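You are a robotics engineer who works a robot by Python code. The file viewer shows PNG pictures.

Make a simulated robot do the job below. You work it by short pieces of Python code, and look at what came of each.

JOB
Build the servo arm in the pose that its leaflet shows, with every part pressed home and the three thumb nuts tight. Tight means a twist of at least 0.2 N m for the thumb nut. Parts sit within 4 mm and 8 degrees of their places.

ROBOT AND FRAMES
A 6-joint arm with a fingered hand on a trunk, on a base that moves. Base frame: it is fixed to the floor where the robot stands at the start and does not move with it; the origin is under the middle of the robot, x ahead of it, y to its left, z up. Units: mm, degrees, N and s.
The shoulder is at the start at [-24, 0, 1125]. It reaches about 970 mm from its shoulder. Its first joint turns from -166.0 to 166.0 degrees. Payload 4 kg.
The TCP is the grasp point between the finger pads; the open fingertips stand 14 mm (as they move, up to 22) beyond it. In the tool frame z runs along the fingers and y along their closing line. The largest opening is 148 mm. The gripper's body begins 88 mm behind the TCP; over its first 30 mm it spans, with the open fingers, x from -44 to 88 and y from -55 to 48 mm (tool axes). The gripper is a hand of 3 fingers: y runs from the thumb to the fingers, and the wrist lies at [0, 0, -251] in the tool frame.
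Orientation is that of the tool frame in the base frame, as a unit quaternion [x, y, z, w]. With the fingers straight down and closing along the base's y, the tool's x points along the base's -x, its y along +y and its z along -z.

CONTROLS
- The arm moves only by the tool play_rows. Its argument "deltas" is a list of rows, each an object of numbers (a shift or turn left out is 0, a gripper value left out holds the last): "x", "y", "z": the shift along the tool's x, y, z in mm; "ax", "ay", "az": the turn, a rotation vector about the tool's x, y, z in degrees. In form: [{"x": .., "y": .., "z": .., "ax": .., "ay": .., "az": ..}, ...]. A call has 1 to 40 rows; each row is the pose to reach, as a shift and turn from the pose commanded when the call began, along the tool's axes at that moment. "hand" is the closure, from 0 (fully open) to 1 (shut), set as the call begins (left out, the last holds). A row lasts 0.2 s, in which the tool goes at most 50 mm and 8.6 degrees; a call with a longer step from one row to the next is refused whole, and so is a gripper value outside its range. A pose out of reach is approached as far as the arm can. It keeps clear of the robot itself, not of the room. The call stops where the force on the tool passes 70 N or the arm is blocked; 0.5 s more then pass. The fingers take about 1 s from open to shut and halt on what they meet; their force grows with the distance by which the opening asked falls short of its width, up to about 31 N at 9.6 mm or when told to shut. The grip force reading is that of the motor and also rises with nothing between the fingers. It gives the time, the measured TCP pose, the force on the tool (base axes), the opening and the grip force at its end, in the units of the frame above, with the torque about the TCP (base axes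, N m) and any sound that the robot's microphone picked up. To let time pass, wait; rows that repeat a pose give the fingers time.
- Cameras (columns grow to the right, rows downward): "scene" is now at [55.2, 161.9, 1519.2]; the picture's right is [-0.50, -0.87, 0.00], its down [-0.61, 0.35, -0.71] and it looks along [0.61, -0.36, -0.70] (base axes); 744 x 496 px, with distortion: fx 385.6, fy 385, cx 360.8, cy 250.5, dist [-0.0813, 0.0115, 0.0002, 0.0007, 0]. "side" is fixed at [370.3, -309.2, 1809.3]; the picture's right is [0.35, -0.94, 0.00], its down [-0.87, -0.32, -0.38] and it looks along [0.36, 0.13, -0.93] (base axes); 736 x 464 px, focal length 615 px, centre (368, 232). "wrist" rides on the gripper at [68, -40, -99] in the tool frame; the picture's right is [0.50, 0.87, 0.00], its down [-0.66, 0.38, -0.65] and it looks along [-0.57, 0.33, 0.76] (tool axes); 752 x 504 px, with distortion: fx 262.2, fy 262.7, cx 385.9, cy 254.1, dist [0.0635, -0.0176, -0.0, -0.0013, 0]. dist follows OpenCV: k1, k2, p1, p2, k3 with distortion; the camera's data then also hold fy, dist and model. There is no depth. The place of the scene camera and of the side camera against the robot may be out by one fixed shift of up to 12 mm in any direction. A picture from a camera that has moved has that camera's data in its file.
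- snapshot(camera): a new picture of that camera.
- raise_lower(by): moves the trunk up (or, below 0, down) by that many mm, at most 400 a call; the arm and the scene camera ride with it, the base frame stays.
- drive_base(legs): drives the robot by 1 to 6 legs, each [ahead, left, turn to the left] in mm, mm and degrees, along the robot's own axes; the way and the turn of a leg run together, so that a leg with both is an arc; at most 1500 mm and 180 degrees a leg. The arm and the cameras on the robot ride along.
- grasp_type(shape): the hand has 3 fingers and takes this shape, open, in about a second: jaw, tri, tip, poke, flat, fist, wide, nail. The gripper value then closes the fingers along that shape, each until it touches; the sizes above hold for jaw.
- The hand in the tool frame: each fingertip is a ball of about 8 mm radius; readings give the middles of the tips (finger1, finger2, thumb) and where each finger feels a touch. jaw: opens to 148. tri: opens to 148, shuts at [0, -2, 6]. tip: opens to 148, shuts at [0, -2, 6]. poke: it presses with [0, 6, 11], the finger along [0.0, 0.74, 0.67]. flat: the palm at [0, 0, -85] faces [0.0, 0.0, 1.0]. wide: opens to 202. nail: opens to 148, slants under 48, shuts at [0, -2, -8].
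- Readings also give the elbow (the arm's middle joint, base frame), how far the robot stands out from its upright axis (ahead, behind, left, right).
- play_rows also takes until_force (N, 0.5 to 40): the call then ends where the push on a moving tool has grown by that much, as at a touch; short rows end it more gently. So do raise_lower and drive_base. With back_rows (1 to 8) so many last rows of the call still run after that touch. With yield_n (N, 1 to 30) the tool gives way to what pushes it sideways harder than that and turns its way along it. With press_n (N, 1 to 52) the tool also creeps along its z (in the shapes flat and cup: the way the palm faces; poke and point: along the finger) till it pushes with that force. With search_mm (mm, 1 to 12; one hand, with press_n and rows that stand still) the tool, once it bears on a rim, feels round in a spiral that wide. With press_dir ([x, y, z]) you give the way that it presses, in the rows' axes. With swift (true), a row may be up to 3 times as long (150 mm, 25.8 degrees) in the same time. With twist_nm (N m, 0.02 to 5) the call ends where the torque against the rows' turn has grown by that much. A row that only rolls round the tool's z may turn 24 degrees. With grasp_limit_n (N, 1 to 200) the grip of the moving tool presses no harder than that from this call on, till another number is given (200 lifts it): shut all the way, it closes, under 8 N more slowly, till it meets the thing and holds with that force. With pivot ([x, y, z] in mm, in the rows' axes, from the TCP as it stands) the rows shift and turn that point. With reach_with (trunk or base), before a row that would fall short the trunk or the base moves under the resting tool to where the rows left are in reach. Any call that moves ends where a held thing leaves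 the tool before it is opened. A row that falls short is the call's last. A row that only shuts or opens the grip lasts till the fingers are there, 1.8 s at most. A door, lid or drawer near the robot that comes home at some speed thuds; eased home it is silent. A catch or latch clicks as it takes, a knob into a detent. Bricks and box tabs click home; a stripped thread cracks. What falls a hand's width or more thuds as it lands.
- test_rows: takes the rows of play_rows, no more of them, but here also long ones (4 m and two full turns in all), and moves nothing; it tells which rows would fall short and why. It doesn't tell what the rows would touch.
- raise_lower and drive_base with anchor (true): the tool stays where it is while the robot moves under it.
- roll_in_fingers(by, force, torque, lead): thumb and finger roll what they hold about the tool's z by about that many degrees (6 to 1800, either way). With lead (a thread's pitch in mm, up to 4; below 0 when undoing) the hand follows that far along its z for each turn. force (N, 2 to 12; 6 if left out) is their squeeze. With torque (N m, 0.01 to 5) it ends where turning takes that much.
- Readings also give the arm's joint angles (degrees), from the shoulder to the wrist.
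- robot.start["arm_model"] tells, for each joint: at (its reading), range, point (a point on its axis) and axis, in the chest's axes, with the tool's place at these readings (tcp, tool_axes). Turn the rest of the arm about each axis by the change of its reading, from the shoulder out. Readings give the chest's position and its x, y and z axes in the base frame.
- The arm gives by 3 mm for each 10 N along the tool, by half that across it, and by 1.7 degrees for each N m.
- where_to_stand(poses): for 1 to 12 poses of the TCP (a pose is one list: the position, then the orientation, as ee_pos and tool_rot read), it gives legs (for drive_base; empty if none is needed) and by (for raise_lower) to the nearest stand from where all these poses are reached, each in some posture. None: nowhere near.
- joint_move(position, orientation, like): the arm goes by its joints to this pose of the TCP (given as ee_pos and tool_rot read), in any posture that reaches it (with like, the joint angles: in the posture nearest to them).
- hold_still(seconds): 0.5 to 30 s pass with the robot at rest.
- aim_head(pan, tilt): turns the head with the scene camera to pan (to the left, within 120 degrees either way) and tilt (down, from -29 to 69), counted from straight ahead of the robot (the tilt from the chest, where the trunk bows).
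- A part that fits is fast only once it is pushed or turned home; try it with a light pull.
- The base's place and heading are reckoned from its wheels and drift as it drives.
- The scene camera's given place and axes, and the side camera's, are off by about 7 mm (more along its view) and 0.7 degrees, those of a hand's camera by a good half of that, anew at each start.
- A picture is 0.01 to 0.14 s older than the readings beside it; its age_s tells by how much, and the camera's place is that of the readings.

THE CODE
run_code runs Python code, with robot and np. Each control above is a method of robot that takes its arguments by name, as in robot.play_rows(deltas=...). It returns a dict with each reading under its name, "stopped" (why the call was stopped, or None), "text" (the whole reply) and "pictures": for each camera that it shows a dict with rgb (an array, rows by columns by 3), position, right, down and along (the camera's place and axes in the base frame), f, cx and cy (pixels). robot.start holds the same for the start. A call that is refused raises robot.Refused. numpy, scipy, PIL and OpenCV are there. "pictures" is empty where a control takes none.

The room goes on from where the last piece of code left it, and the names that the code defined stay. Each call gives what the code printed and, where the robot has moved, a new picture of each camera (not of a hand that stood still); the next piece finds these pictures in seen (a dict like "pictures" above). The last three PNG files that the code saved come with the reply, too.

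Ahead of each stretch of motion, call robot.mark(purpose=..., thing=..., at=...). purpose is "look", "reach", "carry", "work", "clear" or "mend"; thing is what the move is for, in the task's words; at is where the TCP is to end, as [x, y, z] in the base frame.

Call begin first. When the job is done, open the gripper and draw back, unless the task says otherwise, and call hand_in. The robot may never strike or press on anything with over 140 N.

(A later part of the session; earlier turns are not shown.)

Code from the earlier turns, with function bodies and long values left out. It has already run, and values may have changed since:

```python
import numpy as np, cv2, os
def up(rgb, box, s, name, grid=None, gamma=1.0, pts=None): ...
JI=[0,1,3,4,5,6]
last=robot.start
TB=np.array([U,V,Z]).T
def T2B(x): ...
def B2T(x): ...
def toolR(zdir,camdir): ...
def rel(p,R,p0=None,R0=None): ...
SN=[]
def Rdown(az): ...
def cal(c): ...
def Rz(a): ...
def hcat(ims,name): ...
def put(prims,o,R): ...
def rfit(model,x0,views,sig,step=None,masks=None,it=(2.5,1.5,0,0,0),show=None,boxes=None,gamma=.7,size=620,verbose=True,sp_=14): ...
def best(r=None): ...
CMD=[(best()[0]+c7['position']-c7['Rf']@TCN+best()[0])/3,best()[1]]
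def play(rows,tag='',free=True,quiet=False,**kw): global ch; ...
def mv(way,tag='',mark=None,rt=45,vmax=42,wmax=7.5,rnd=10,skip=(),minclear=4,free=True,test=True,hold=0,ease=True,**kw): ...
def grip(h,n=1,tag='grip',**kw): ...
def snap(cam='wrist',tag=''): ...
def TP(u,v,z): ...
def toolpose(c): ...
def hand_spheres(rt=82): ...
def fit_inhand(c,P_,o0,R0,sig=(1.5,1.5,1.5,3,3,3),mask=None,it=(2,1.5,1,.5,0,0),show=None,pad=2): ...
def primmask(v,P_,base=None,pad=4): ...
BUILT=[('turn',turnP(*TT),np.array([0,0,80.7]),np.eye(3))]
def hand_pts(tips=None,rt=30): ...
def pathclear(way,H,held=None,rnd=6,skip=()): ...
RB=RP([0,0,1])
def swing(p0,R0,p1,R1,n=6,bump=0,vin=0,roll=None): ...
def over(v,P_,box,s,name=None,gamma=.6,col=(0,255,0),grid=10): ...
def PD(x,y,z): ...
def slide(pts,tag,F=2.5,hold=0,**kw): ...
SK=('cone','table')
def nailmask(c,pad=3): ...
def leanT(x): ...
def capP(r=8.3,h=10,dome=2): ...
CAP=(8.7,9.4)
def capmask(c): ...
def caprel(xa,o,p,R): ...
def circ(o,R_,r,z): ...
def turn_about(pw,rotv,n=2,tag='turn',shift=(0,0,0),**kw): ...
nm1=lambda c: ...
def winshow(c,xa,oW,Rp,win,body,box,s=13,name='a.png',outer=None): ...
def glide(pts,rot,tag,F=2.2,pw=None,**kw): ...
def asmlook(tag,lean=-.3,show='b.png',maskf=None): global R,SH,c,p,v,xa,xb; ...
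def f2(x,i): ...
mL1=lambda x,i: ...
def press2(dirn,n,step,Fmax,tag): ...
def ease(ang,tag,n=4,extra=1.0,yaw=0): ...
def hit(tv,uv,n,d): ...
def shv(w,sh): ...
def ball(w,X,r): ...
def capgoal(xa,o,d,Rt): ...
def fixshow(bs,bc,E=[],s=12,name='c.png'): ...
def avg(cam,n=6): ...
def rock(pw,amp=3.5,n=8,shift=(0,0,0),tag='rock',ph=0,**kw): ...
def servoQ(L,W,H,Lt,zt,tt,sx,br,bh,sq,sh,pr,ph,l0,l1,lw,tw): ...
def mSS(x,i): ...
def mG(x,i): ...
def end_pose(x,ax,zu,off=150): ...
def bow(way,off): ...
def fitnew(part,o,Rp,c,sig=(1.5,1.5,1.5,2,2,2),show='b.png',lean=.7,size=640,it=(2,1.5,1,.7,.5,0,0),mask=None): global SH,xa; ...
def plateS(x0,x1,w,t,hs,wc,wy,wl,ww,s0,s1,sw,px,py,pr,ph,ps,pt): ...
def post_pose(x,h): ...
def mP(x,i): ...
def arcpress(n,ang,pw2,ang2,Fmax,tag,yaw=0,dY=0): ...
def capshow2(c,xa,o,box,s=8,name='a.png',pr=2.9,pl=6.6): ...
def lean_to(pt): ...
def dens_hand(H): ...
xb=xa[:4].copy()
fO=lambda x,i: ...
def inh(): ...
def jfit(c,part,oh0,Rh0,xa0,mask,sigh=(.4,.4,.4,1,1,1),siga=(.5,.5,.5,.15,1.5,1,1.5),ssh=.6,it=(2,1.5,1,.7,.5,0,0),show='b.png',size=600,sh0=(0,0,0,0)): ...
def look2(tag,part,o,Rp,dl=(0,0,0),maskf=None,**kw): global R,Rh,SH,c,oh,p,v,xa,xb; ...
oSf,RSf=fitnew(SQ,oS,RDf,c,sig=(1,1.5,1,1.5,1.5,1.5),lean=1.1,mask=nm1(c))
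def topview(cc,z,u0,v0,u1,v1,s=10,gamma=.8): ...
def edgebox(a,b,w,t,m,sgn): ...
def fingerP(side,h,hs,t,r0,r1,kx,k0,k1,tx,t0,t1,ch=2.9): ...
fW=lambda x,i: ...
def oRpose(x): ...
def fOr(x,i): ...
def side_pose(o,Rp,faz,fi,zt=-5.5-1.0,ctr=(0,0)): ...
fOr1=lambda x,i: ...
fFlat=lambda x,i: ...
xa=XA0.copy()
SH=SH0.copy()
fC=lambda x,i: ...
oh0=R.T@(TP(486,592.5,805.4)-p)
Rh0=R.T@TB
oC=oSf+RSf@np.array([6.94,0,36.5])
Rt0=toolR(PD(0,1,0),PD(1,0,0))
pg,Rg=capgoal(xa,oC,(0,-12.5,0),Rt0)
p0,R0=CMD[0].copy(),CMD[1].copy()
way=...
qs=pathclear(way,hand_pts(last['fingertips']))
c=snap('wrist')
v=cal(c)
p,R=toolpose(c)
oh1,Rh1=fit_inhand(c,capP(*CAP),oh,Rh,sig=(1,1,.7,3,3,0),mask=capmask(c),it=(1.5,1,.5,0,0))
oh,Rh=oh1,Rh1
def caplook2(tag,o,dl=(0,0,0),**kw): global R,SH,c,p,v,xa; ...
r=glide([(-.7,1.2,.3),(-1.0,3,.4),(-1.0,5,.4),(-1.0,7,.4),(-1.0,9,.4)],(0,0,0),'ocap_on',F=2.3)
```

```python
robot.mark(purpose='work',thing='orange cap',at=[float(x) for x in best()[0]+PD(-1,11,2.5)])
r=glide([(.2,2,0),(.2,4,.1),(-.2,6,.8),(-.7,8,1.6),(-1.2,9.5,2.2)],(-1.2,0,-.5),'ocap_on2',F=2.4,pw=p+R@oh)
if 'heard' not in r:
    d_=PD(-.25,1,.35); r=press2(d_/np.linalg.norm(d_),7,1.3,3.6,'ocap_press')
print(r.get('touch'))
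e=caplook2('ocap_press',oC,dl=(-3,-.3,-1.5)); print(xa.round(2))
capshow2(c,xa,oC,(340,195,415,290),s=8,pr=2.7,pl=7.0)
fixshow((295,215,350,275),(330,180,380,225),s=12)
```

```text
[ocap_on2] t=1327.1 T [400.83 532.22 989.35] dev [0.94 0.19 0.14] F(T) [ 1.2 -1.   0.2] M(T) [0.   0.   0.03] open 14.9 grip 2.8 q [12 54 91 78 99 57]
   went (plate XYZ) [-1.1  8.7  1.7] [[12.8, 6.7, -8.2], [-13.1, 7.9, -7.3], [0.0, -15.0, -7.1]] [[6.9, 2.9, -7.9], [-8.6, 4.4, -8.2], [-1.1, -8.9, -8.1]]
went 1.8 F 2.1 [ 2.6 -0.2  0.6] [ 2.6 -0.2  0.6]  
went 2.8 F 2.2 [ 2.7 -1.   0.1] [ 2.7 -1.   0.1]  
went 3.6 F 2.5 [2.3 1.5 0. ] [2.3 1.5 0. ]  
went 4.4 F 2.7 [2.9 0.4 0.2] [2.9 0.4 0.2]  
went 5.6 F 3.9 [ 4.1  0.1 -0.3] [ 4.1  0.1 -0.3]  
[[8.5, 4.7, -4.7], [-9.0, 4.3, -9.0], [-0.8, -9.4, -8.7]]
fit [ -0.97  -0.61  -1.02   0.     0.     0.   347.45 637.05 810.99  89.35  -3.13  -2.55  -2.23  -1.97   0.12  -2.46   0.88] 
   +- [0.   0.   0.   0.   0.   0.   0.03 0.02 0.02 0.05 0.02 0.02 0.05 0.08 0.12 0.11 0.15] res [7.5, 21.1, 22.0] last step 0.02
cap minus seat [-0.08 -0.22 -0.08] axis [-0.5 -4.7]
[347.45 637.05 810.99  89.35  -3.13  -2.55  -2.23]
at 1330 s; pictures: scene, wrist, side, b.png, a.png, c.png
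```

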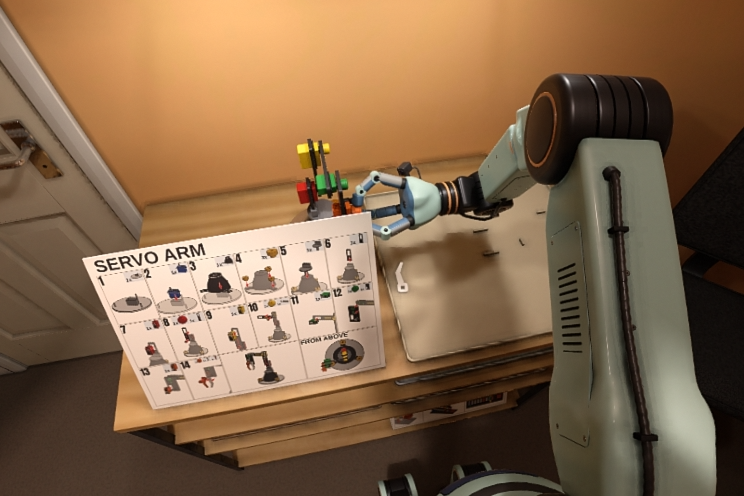

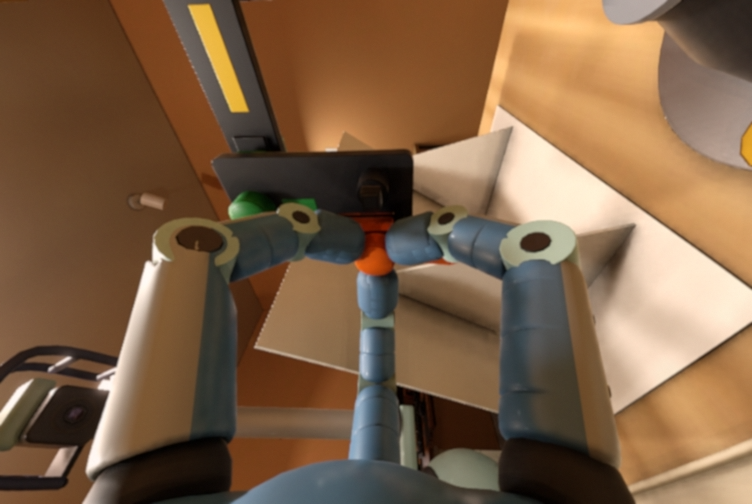

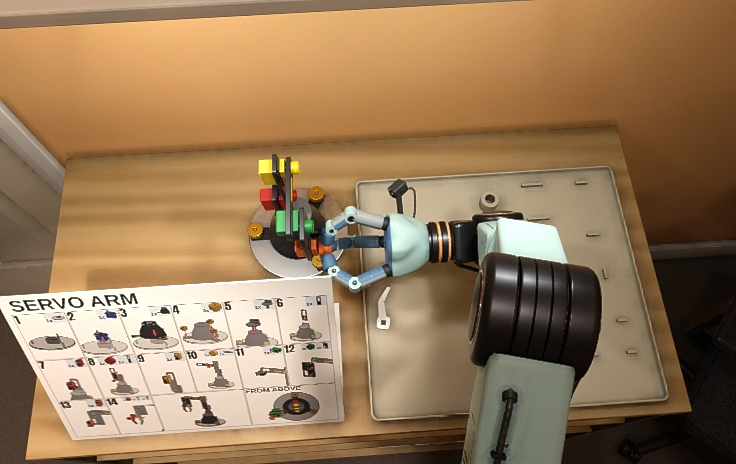

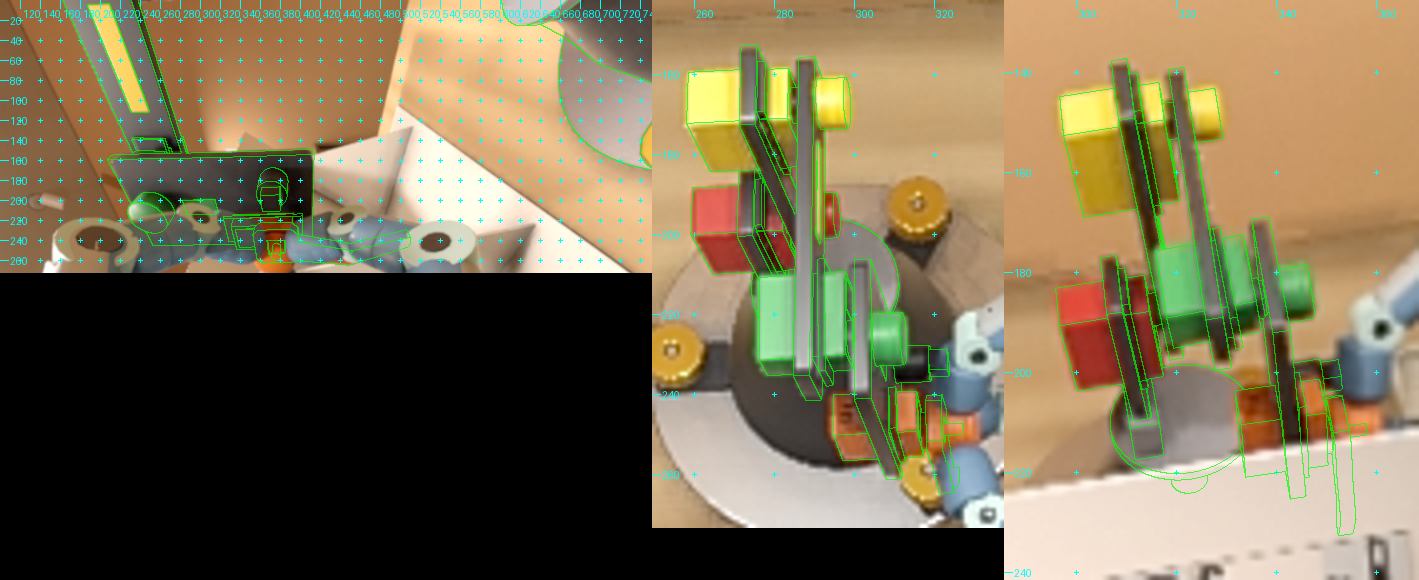

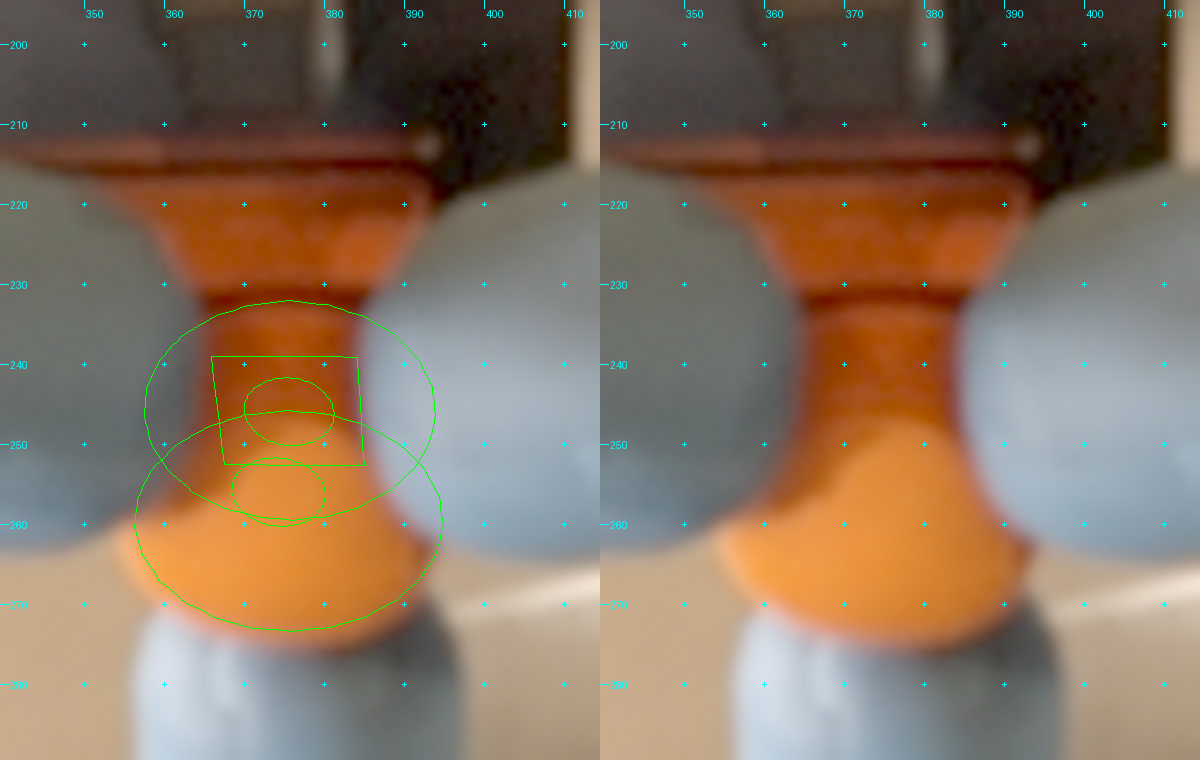

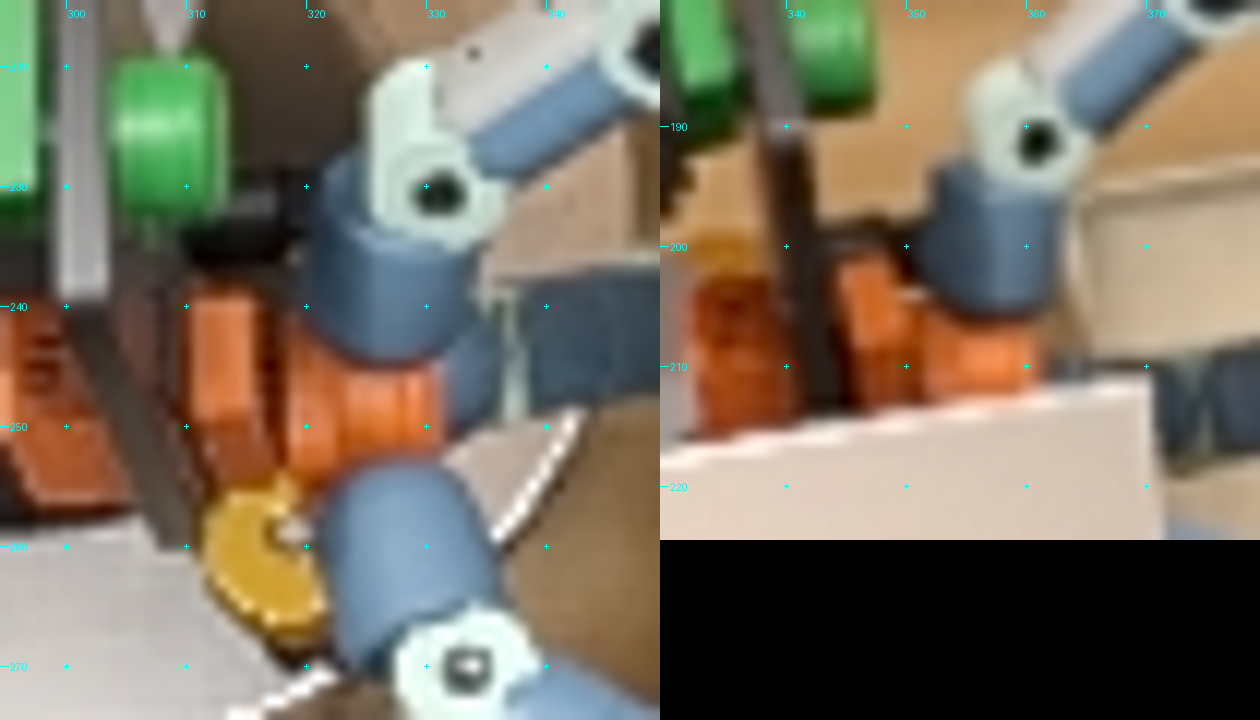

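```python
r=turn_about(p+R@oh,PD(-4.2,0,0),3,'ocap_square',shift=PD(0,.3,0)); print(r.get('touch'))
if 'heard' not in r:
    r=play([{'x':0.}]*1,'ocap_hold',free=False); print(r.get('touch'))
robot.mark(purpose='clear',thing='orange cap',at=[float(x) for x in best()[0]+PD(0,-26,-3)])
r=ease(3.9,'ocap_ease',n=4,extra=0.6,yaw=1.7)
r=grip(.85,1,'ocap_open')
r=slide([(0,-2,0),(0,-7,0),(0,-13,0),(0,-16,0)],'ocap_back',F=0)
fixshow((305,215,360,275),(340,180,390,225),s=12)
```

```text
[ocap_square] t=1330.9 T [396.18 530.18 991.62] dev [ 2.51 -0.33  0.42] F(T) [4.1 0.4 0.2] M(T) [ 0.04  0.06 -0.03] open 15.7 grip 4.7 q [12 51 93 76 95 58]
[[7.7, 2.6, -5.9], [-9.2, 4.3, -7.9], [0.2, -10.0, -6.7]]
[ocap_hold] t=1331.2 T [396.12 529.81 991.81] dev [ 2.44 -0.7   0.61] F(T) [4.2 0.6 0.5] M(T) [-0.03  0.   -0.04] open 15.7 grip 4.6 q [12 51 93 76 95 58]
   meanF(T) [4.14 0.2  1.36]
[[8.2, 1.1, -6.0], [-9.0, 4.3, -8.3], [0.3, -9.7, -6.7]]
[ocap_ease] t=1332.4 T [404.47 532.18 985.85] dev [ 1.01 -0.41 -0.66] F(T) [ 1.1 -0.7  0.9] M(T) [-0.01 -0.05 -0.03] open 14.8 grip 3.3 q [12 54 89 76 99 58]
[ocap_open] t=1333.6 T [403.74 532.45 985.83] dev [ 0.29 -0.13 -0.67] F(T) [ 1.1  0.  -0.7] M(T) [-0.01 -0.02 -0.01] open 21.1 grip 0.2 q [12 54 89 76 99 58]
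   meanF(T) [ 0.81 -0.21  0.34]
   tips [[14.6, 8.3, -8.0], [-17.1, 9.0, -9.2], [-1.4, -18.2, -9.2]] touch None
[ocap_back] t=1334.8 T [419.15 531.96 985.88] dev [-0.31 -0.67 -0.62] F(T) [-0.1  0.3  0.4] M(T) [-0.01  0.    0.03] open 21.9 grip 0.2 q [ 14  55  88  75 100  59]
   went (plate XYZ) [ -0.5 -15.4   0. ]
at 1335 s; pictures: scene, wrist, side, c.png
```

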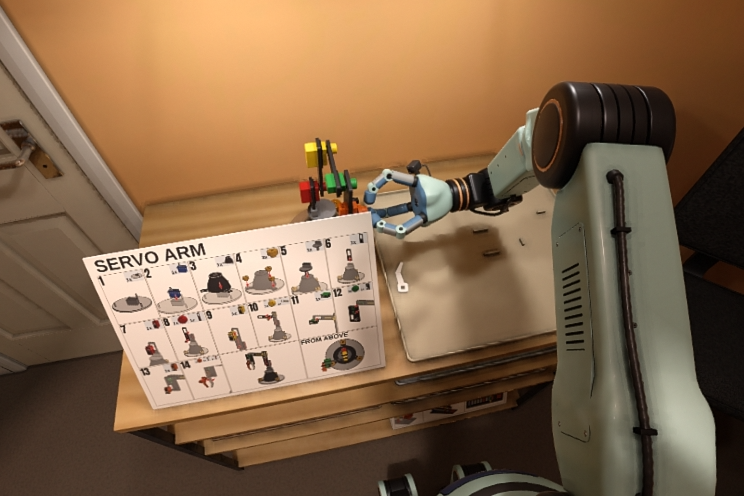

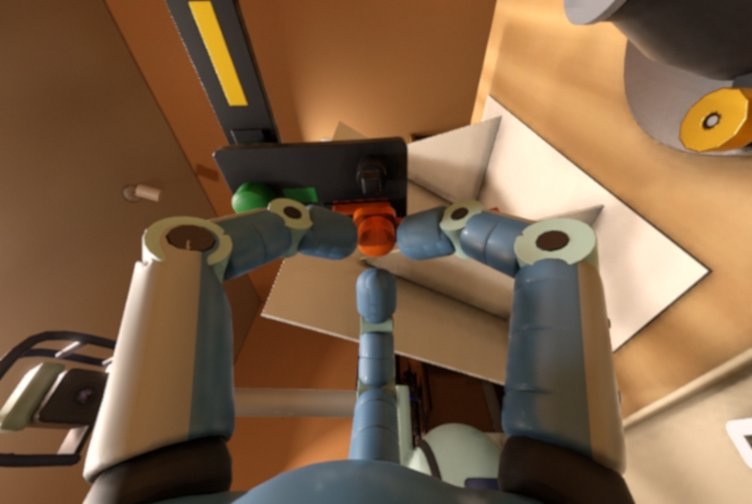

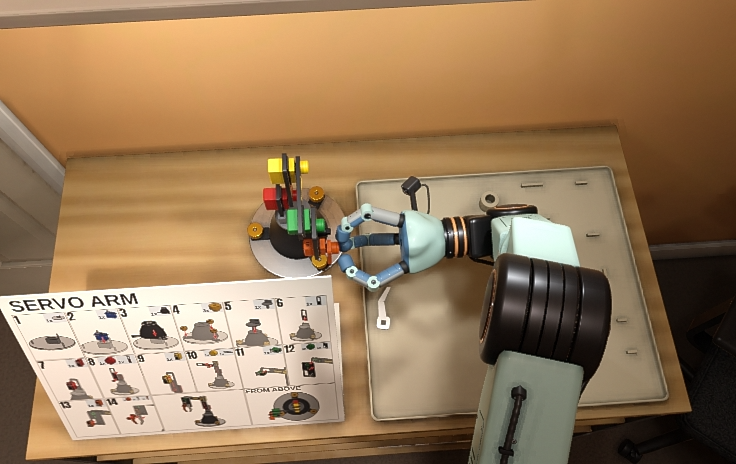

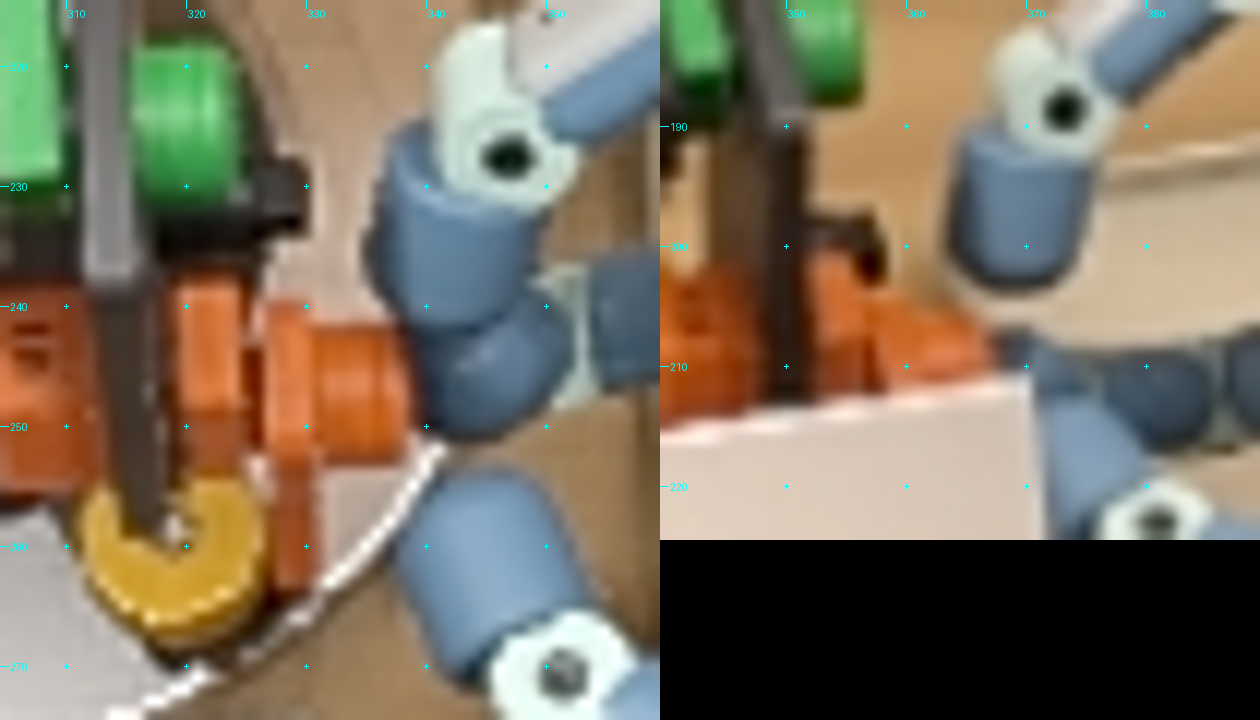

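```python
e=caplook2('ocap_free',oC,dl=(4.1,.3,1.7)); print(xa.round(2))
oo,R_=leanT(xa); top=oo+R_@(oC+[0,-9.4,0]); print('top minus TCP (plate axes)',((TB@Rz(xb[3])).T@(top-p)).round(1))
dd=(TB@Rz(xb[3])).T@(top-(p+R@np.array([-.6,0,0])))
robot.mark(purpose='work',thing='orange cap',at=[float(x) for x in top+PD(-1,8,3)])
r=grip(1.0,1,'ocap_shut',grasp_limit_n=8)
y0=dd[1]+0.8
pts=[(dd[0],y0*.5,dd[2]),(dd[0],y0,dd[2]),(dd[0]-.4,y0+2,dd[2]+.9),(dd[0]-.8,y0+4,dd[2]+1.8),(dd[0]-1.2,y0+6,dd[2]+2.6)]
r=glide(pts,(0,0,0),'ocap_top',F=2.4)
if 'heard' not in r:
    d_=PD(-.25,1,.35); r=press2(d_/np.linalg.norm(d_),8,1.4,4.0,'ocap_press')
print(r.get('touch'))
c=snap('wrist'); over(cal(c),[],(335,195,420,290),8,'a.png')
fixshow((295,215,350,275),(330,180,380,225),s=12)
```

```text
fit [ -0.97  -0.61  -1.02   0.     0.     0.   347.11 637.33 810.83  89.09   1.3   -2.3   -0.58  -1.44   0.12  -1.49   0.64] 
   +- [0.   0.   0.   0.   0.   0.   0.04 0.02 0.02 0.05 0.03 0.02 0.05 0.08 0.12 0.1  0.15] res [8.7, 19.6, 21.6] last step 0.02
cap minus seat [ -0.04 -13.61  -0.25] axis [-0.1  0.3]
[347.11 637.33 810.83  89.09   1.3   -2.3   -0.58]
top minus TCP (plate axes) [-0.4  3.2  1.4]
[ocap_shut] t=1336.1 T [419.09 531.99 985.88] dev [-0.37 -0.64 -0.62] F(T) [ 0.5  0.3 -0.3] M(T) [ 0.01 -0.    0.01] open 0.0 grip 8.0 q [ 14  55  88  75 100  59]
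   meanF(T) [-0.04 -0.02 -0.02]
   tips [[6.6, 3.8, -7.2], [-5.9, 2.9, -6.7], [-0.4, -7.2, -8.4]] touch None
[ocap_top] t=1337.4 T [410.89 531.35 989.39] dev [ 1.42 -0.2  -0.78] F(T) [ 1.9 -0.1  0.2] M(T) [ 0.   -0.01  0.02] open 0.0 grip 7.7 q [ 13  54  89  76 100  58]
   went (plate XYZ) [-0.6  8.2  3.5] [[6.3, 4.3, -8.1], [-5.9, 2.9, -6.7], [-0.6, -6.0, -7.9]] None
went 1.8 F 2.3 [2.4 0.5 0.1] [2.4 0.5 0.1]  
went 2.7 F 2.5 [2.7 0.6 0.4] [2.7 0.6 0.4]  
went 3.6 F 3.7 [ 4.3 -0.   0.8] [ 4.3 -0.   0.8]  
went 4.1 F 4.6 [5.1 1.2 1.1] [5.1 1.2 1.1]  
None
at 1339 s; pictures: scene, wrist, side, b.png, a.png, c.png
```

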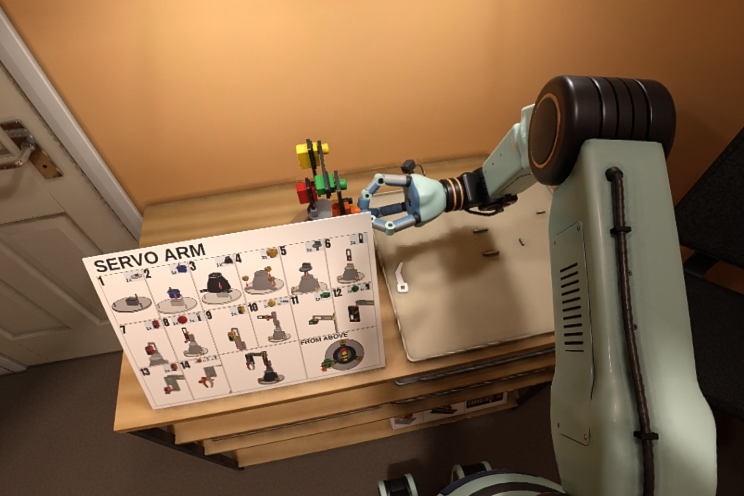

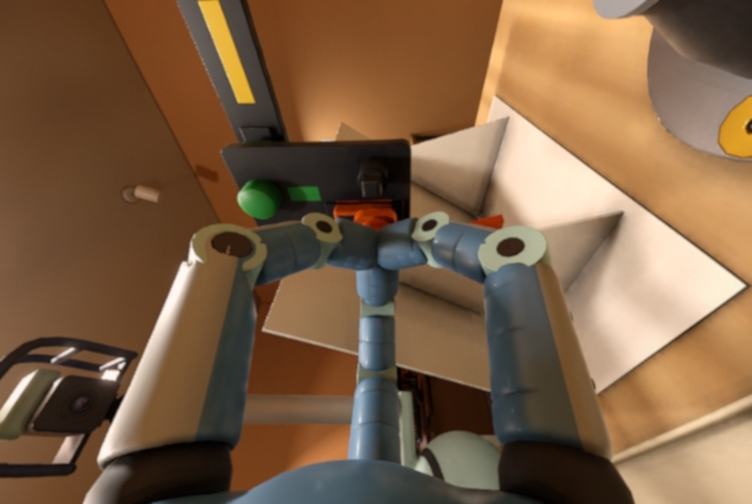

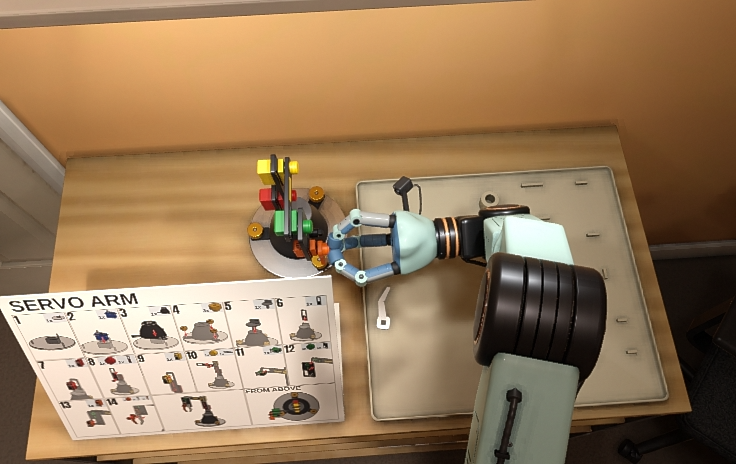

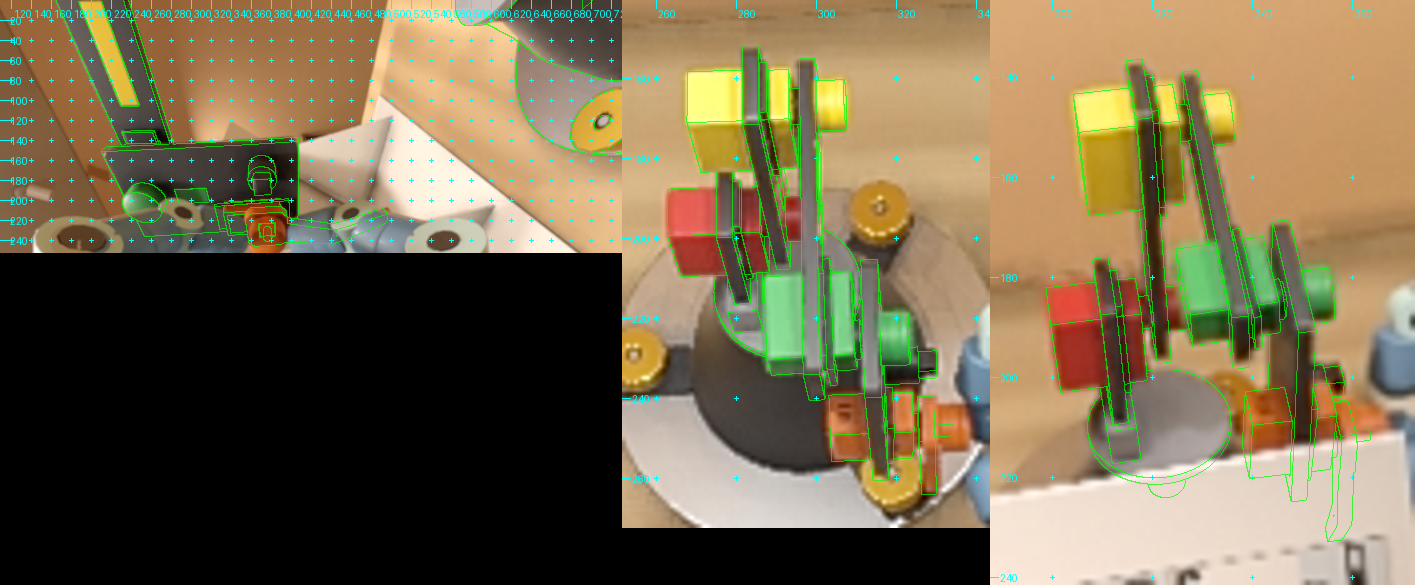

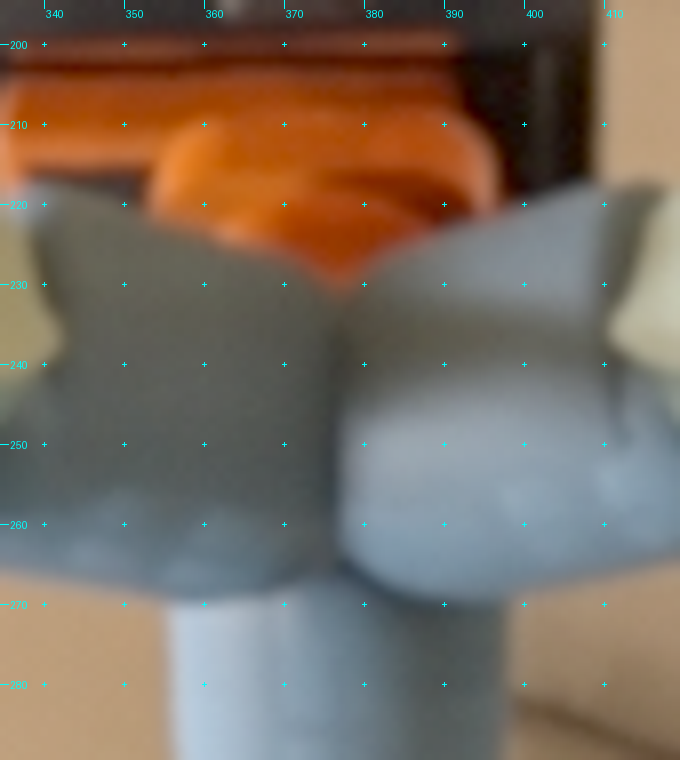

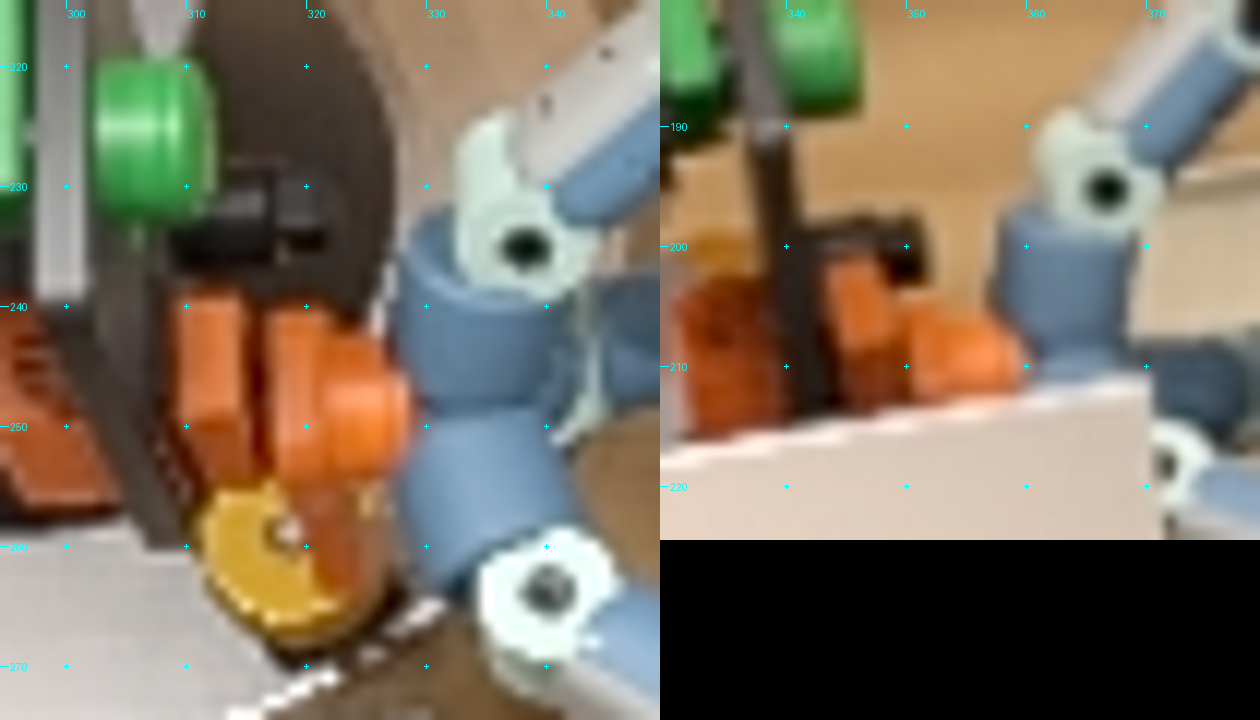

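```python
robot.mark(purpose='clear',thing='orange cap',at=[float(x) for x in best()[0]+PD(2,-24,-4)])
r=slide([(.5,-2.5,-.7),(1.1,-5,-1.7),(1.7,-7.5,-2.8),(2.2,-10,-3.9),(2.4,-12.5,-4.5),(2.4,-16,-4.5),(2.4,-21,-4.5),(2.4,-25,-4.5)],'ocap_leave',F=0)
fixshow((305,215,360,275),(340,180,390,225),s=12)
```

```text
[ocap_leave] t=1341.3 T [429.28 532.33 986.84] dev [-0.04 -0.4  -0.63] F(T) [-0.1 -0.  -0.4] M(T) [0.01 0.   0.  ] open 0.0 grip 7.5 q [ 15  55  87  74 101  59]
   went (plate XYZ) [  2.4 -21.8  -4.7]
at 1341 s; pictures: scene, wrist, side, c.png
```

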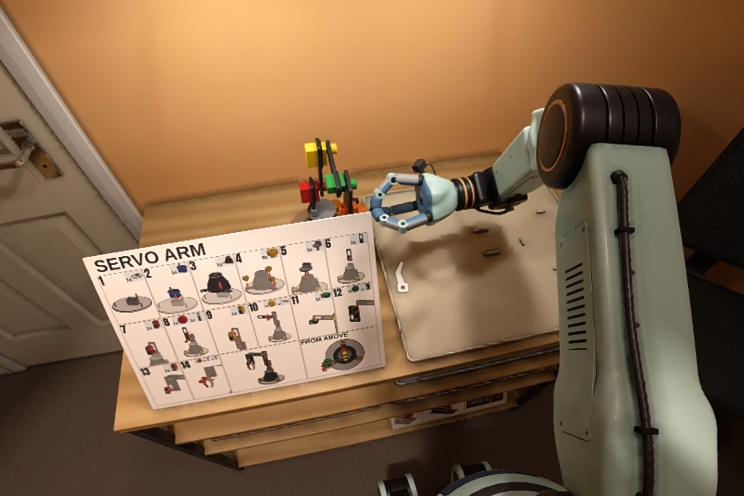

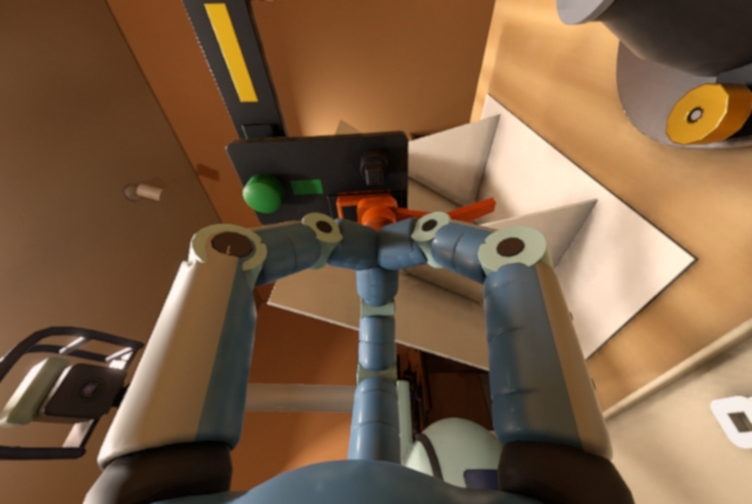

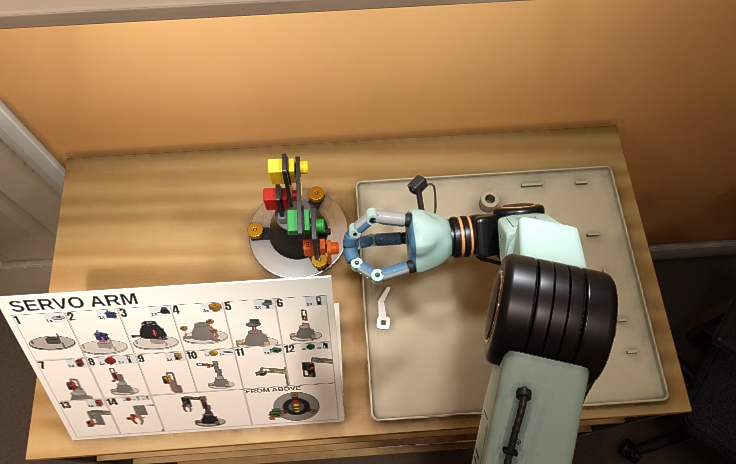

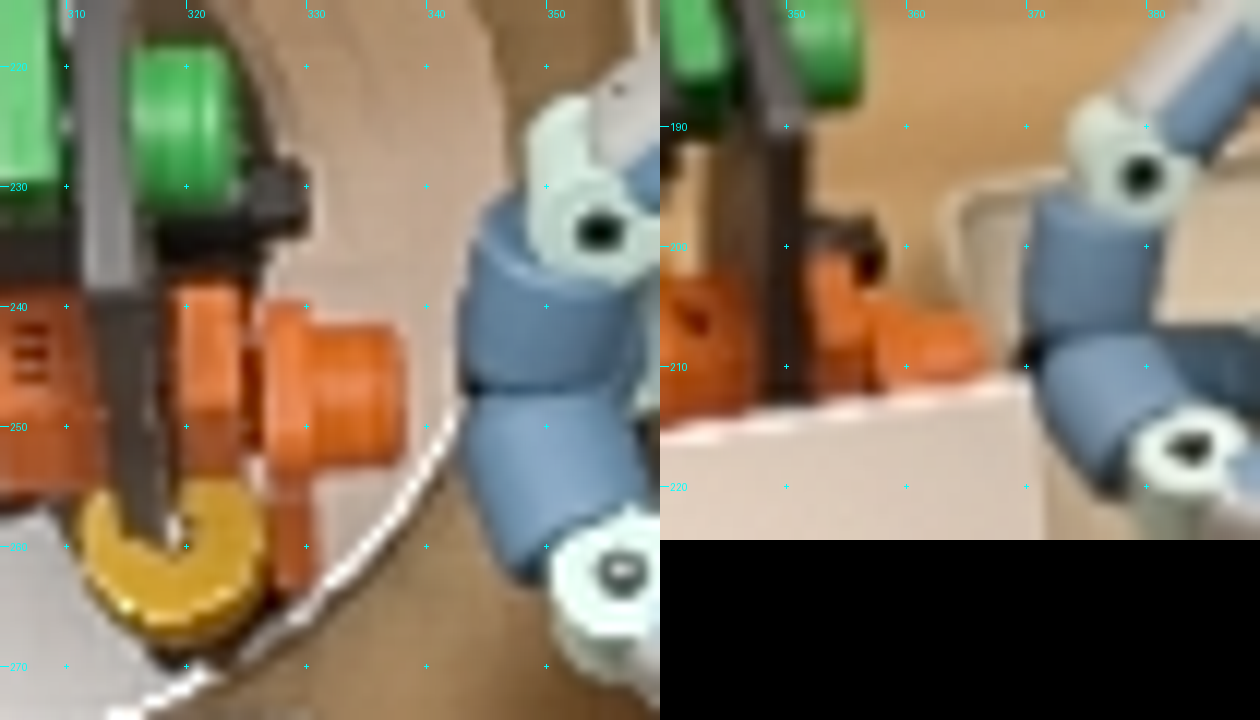

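```python
pn=best()[0]; dY=(B2T(pn)[0]-415.6)
robot.mark(purpose='work',thing='orange cap',at=[float(x) for x in pn+PD(0,dY,2.5)])
r=slide([(0,4,0),(0,9,0),(0,dY-2,0),(0,dY-.8,.2),(0,dY,.5)],'ocap_touch',F=0)
if 'heard' not in r:
    r=slide([(0,0,.5),(0,0,1.0),(0,0,1.5),(0,0,2.0),(0,0,2.5)],'ocap_nudge',F=0)
c=snap('wrist'); over(cal(c),[],(335,195,420,290),8,'a.png')
fixshow((305,215,360,275),(340,180,390,225),s=12)
```

```text
[ocap_touch] t=1342.6 T [416.21 531.66 988.14] dev [ 0.57 -1.03  0.17] F(T) [ 0.9 -0.1 -0.9] M(T) [-0.01  0.03 -0.01] open 0.0 grip 7.8 q [ 13  54  88  75 100  59]
   SOUND snap
   went (plate XYZ) [-0.6 13.1  1.3]
at 1343 s; pictures: scene, wrist, side, a.png, c.png
```

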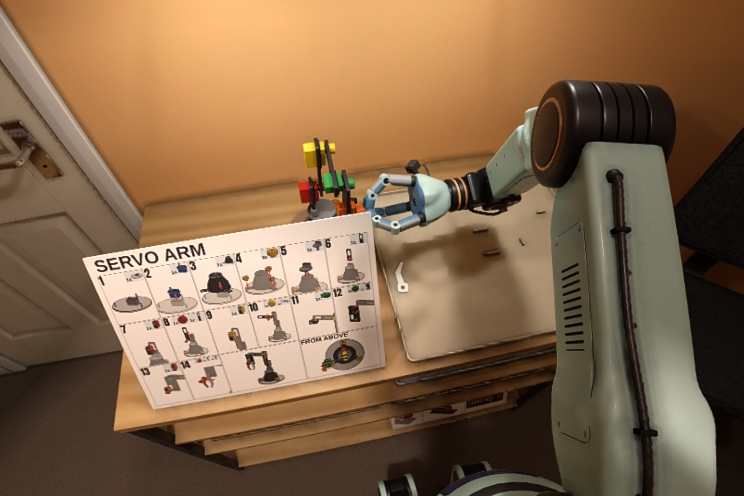

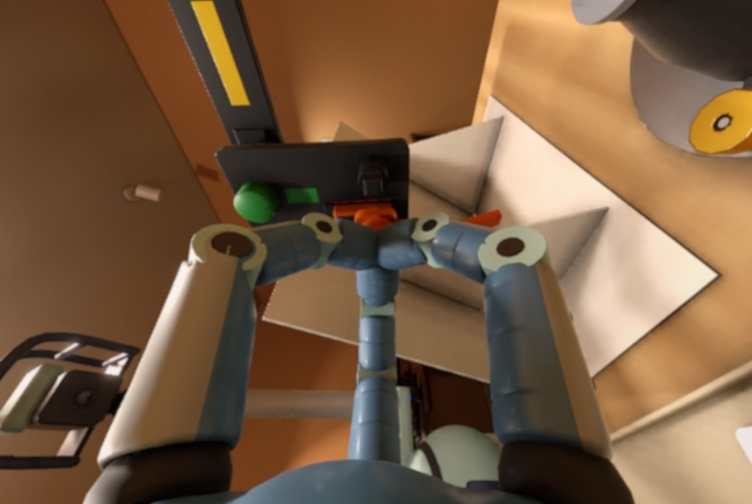

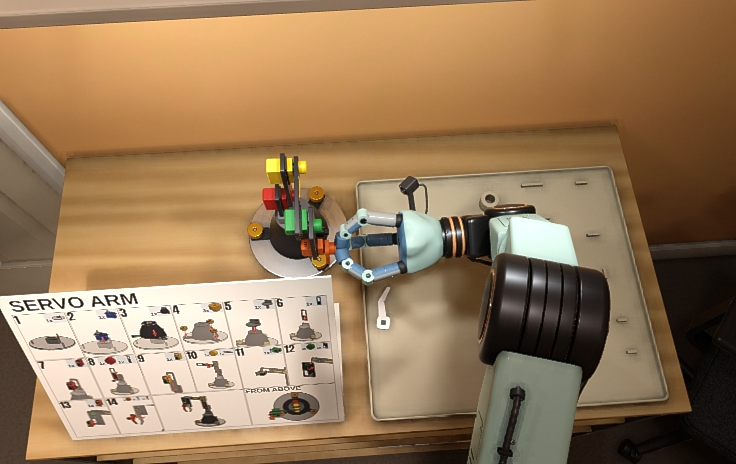

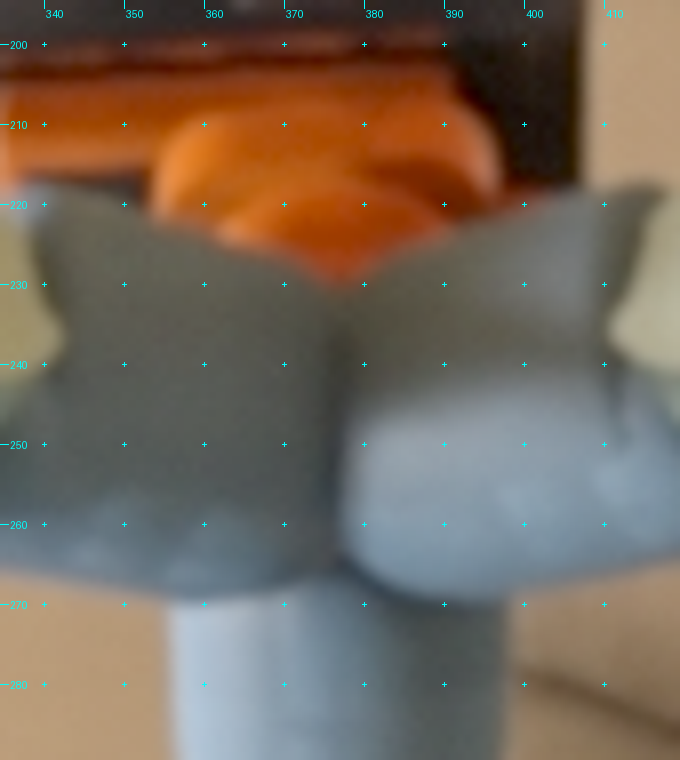

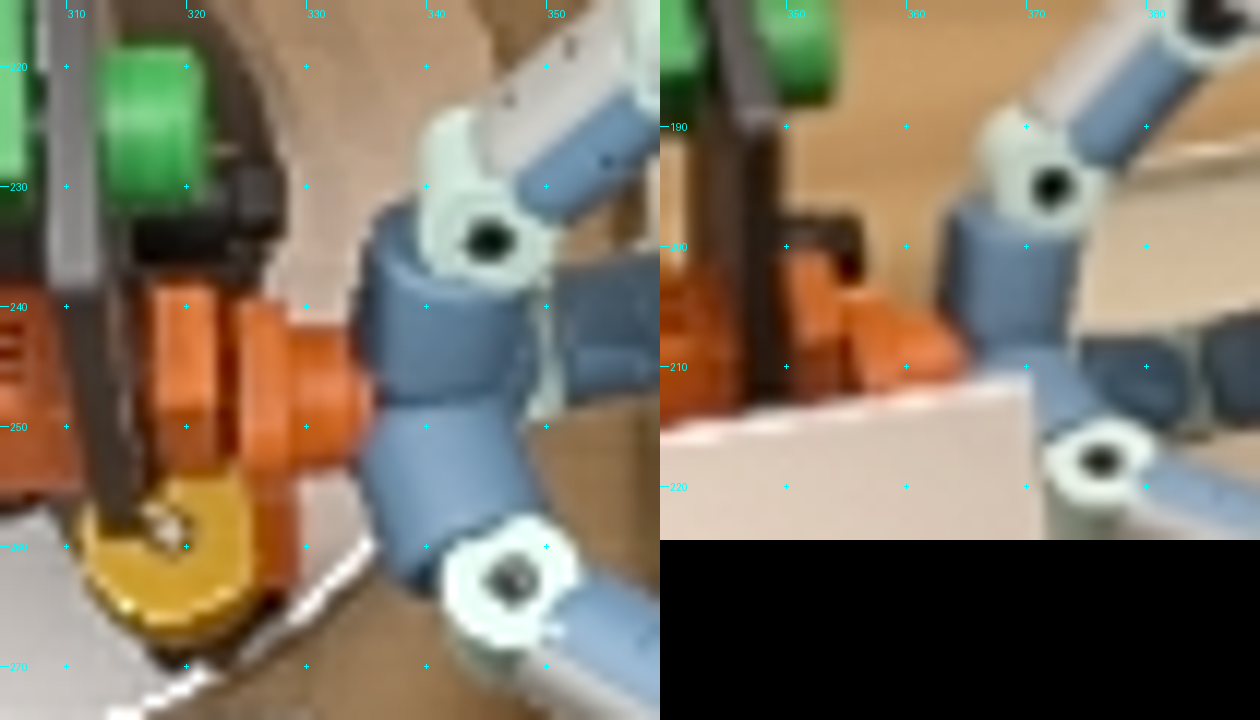

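```python
BUILT.append(('ocap',capP(*CAP),oC,RB))
RW=Rdown(78+90+150); dW=T2B([np.cos(np.radians(168)),np.sin(np.radians(168)),0])
hub=TP(480.5,464.3,811.2)
pA=hub-dW*23+[0,0,24]
p0,R0=CMD[0].copy(),CMD[1].copy(); p1=p0+PD(0.3,-26,-1)
way=[(p0+PD(.3,-4,-.8),R0),(p1,R0)]+bow(swing(p1,R0,pA,RW,n=8,roll=None),[50,0,0])
qs=pathclear(way,hand_spheres(25)); print(np.round(qs[::4])[:,JI])
```

```text
tilt 90 roll 103
hand [3, 10, 9, 9, 12, 18, 24, 28, 32, 37, 43, 50, 59, 67, 73, 74, 74, 73, 74, 75, 77, 77, 74, 72, 69]
floor [926, 925, 920, 916, 912, 908, 905, 901, 897, 893, 889, 885, 881, 876, 871, 866, 861, 856, 850, 845, 840, 834, 829, 823, 821]
rows 25 ikerr 43.7 maxdq 9.0 qend [  1.  32.   0. 124.  45.  11. 172.] {'leaflet': (59, 15, 0), 'table': (6, 8, 24), 'wall': (193, 31, 0)}
[[ 15.  55.  86.  74. 101.  59.]
 [ 16.  49.  91.  66.  89.  76.]
 [ 15.  43.  97.  59.  75.  96.]
 [ 13.  38. 102.  51.  61. 118.]
 [  9.  34. 107.  42.  46. 143.]
 [  4.  32. 113.  31.  31. 172.]
 [  1.  32. 124.  45.  11. 172.]]
at 1343 s; pictures: none, as the robot has not moved
```

```python
RW=Rdown(78+90+30)
way=[(p0+PD(.3,-4,-.8),R0),(p1,R0)]+bow(swing(p1,R0,pA,RW,n=8,roll=-137),[55,0,0])
qs=pathclear(way,hand_spheres(25)); print(np.round(qs[::4])[:,JI])
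robot.mark(purpose='clear',thing='orange cap',at=[float(x) for x in p0+PD(.3,-10,-1)])
r=play([rel(p0+PD(.2,-3,-.8),R0,*CMD),rel(p0+PD(.3,-9,-1),R0,*CMD)],'ocap_off')
way=way[1:]
r=mv(way,'to_wfinger',mark=('reach','white finger'),rt=25,hand=.77,skip=SK+('table',),rnd=8,hold=1)
c=snap('wrist'); v=cal(c); p,R=toolpose(c)
FWb=fingerP(1,10.55,8.2,5.2,8.8,-4.3,35.6,12.9,2.9,62,.9,-5.25)
fWf=lambda x,i:put(FWb,TP(x[0],x[1],x[3]),TB@Rz(x[2]))
xw1=rfit(fWf,np.r_[480.5,464.3,78,811.2],[v],[2,2,2,.3],step=[.25,.25,.4,.25],masks=[nailmask(c,1)],it=(2.5,2,1.5,1,.5,0,0),show='a.png',size=700)
```

```text
tilt 90 roll -137
hand [3, 10, 10, 10, 11, 14, 20, 26, 31, 36, 42, 48, 54, 58, 62, 63, 59, 56, 55, 57, 60, 62, 61, 62, 65, 70, 74, 72, 69]
floor [926, 929, 929, 929, 930, 930, 928, 922, 915, 908, 902, 897, 891, 886, 881, 875, 870, 866, 861, 857, 852, 848, 844, 840, 835, 831, 827, 822, 821]
rows 29 ikerr 0.0 maxdq 7.5 qend [ -3.  33.   0. 114.  -1.  25. -17.] {'leaflet': (22, 31, 26), 'table': (21, 8, 28), 'wall': (193, 31, 0)}
[[ 15.  55.  86.  74. 101.  59.]
 [ 16.  51.  90.  67.  91.  40.]
 [ 16.  45.  94.  60.  80.  21.]
 [ 14.  41.  99.  54.  68.   4.]
 [ 12.  37. 103.  47.  56. -11.]
 [  8.  34. 108.  38.  43. -23.]
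 [  2.  33. 112.  22.  32. -26.]
 [ -3.  33. 114.  -1.  25. -17.]]
[ocap_off] t=1343.3 T [425.11 531.9  986.92] dev [ 0.48 -1.11 -0.06] F(T) [ 1.2 -0.1  0.1] M(T) [ 0.01 -0.02  0.02] open 0.0 grip 7.6 q [ 14  55  87  75 100  59]
[to_wfinger] t=1348.2 T [503.33 458.92 834.86] dev [ 0.33 -0.6  -0.34] F(T) [-0.1  0.4  0.4] M(T) [ 0.01 -0.   -0.03] open 32.1 grip 0.0 q [ -3  33 115  -1  24 -17]
fit [481.01 464.4   78.23 811.12] 
   +- [0.06 0.1  0.12 0.19] res [9.1] last step 0.04
at 1348 s; pictures: scene, wrist, side, a.png
```

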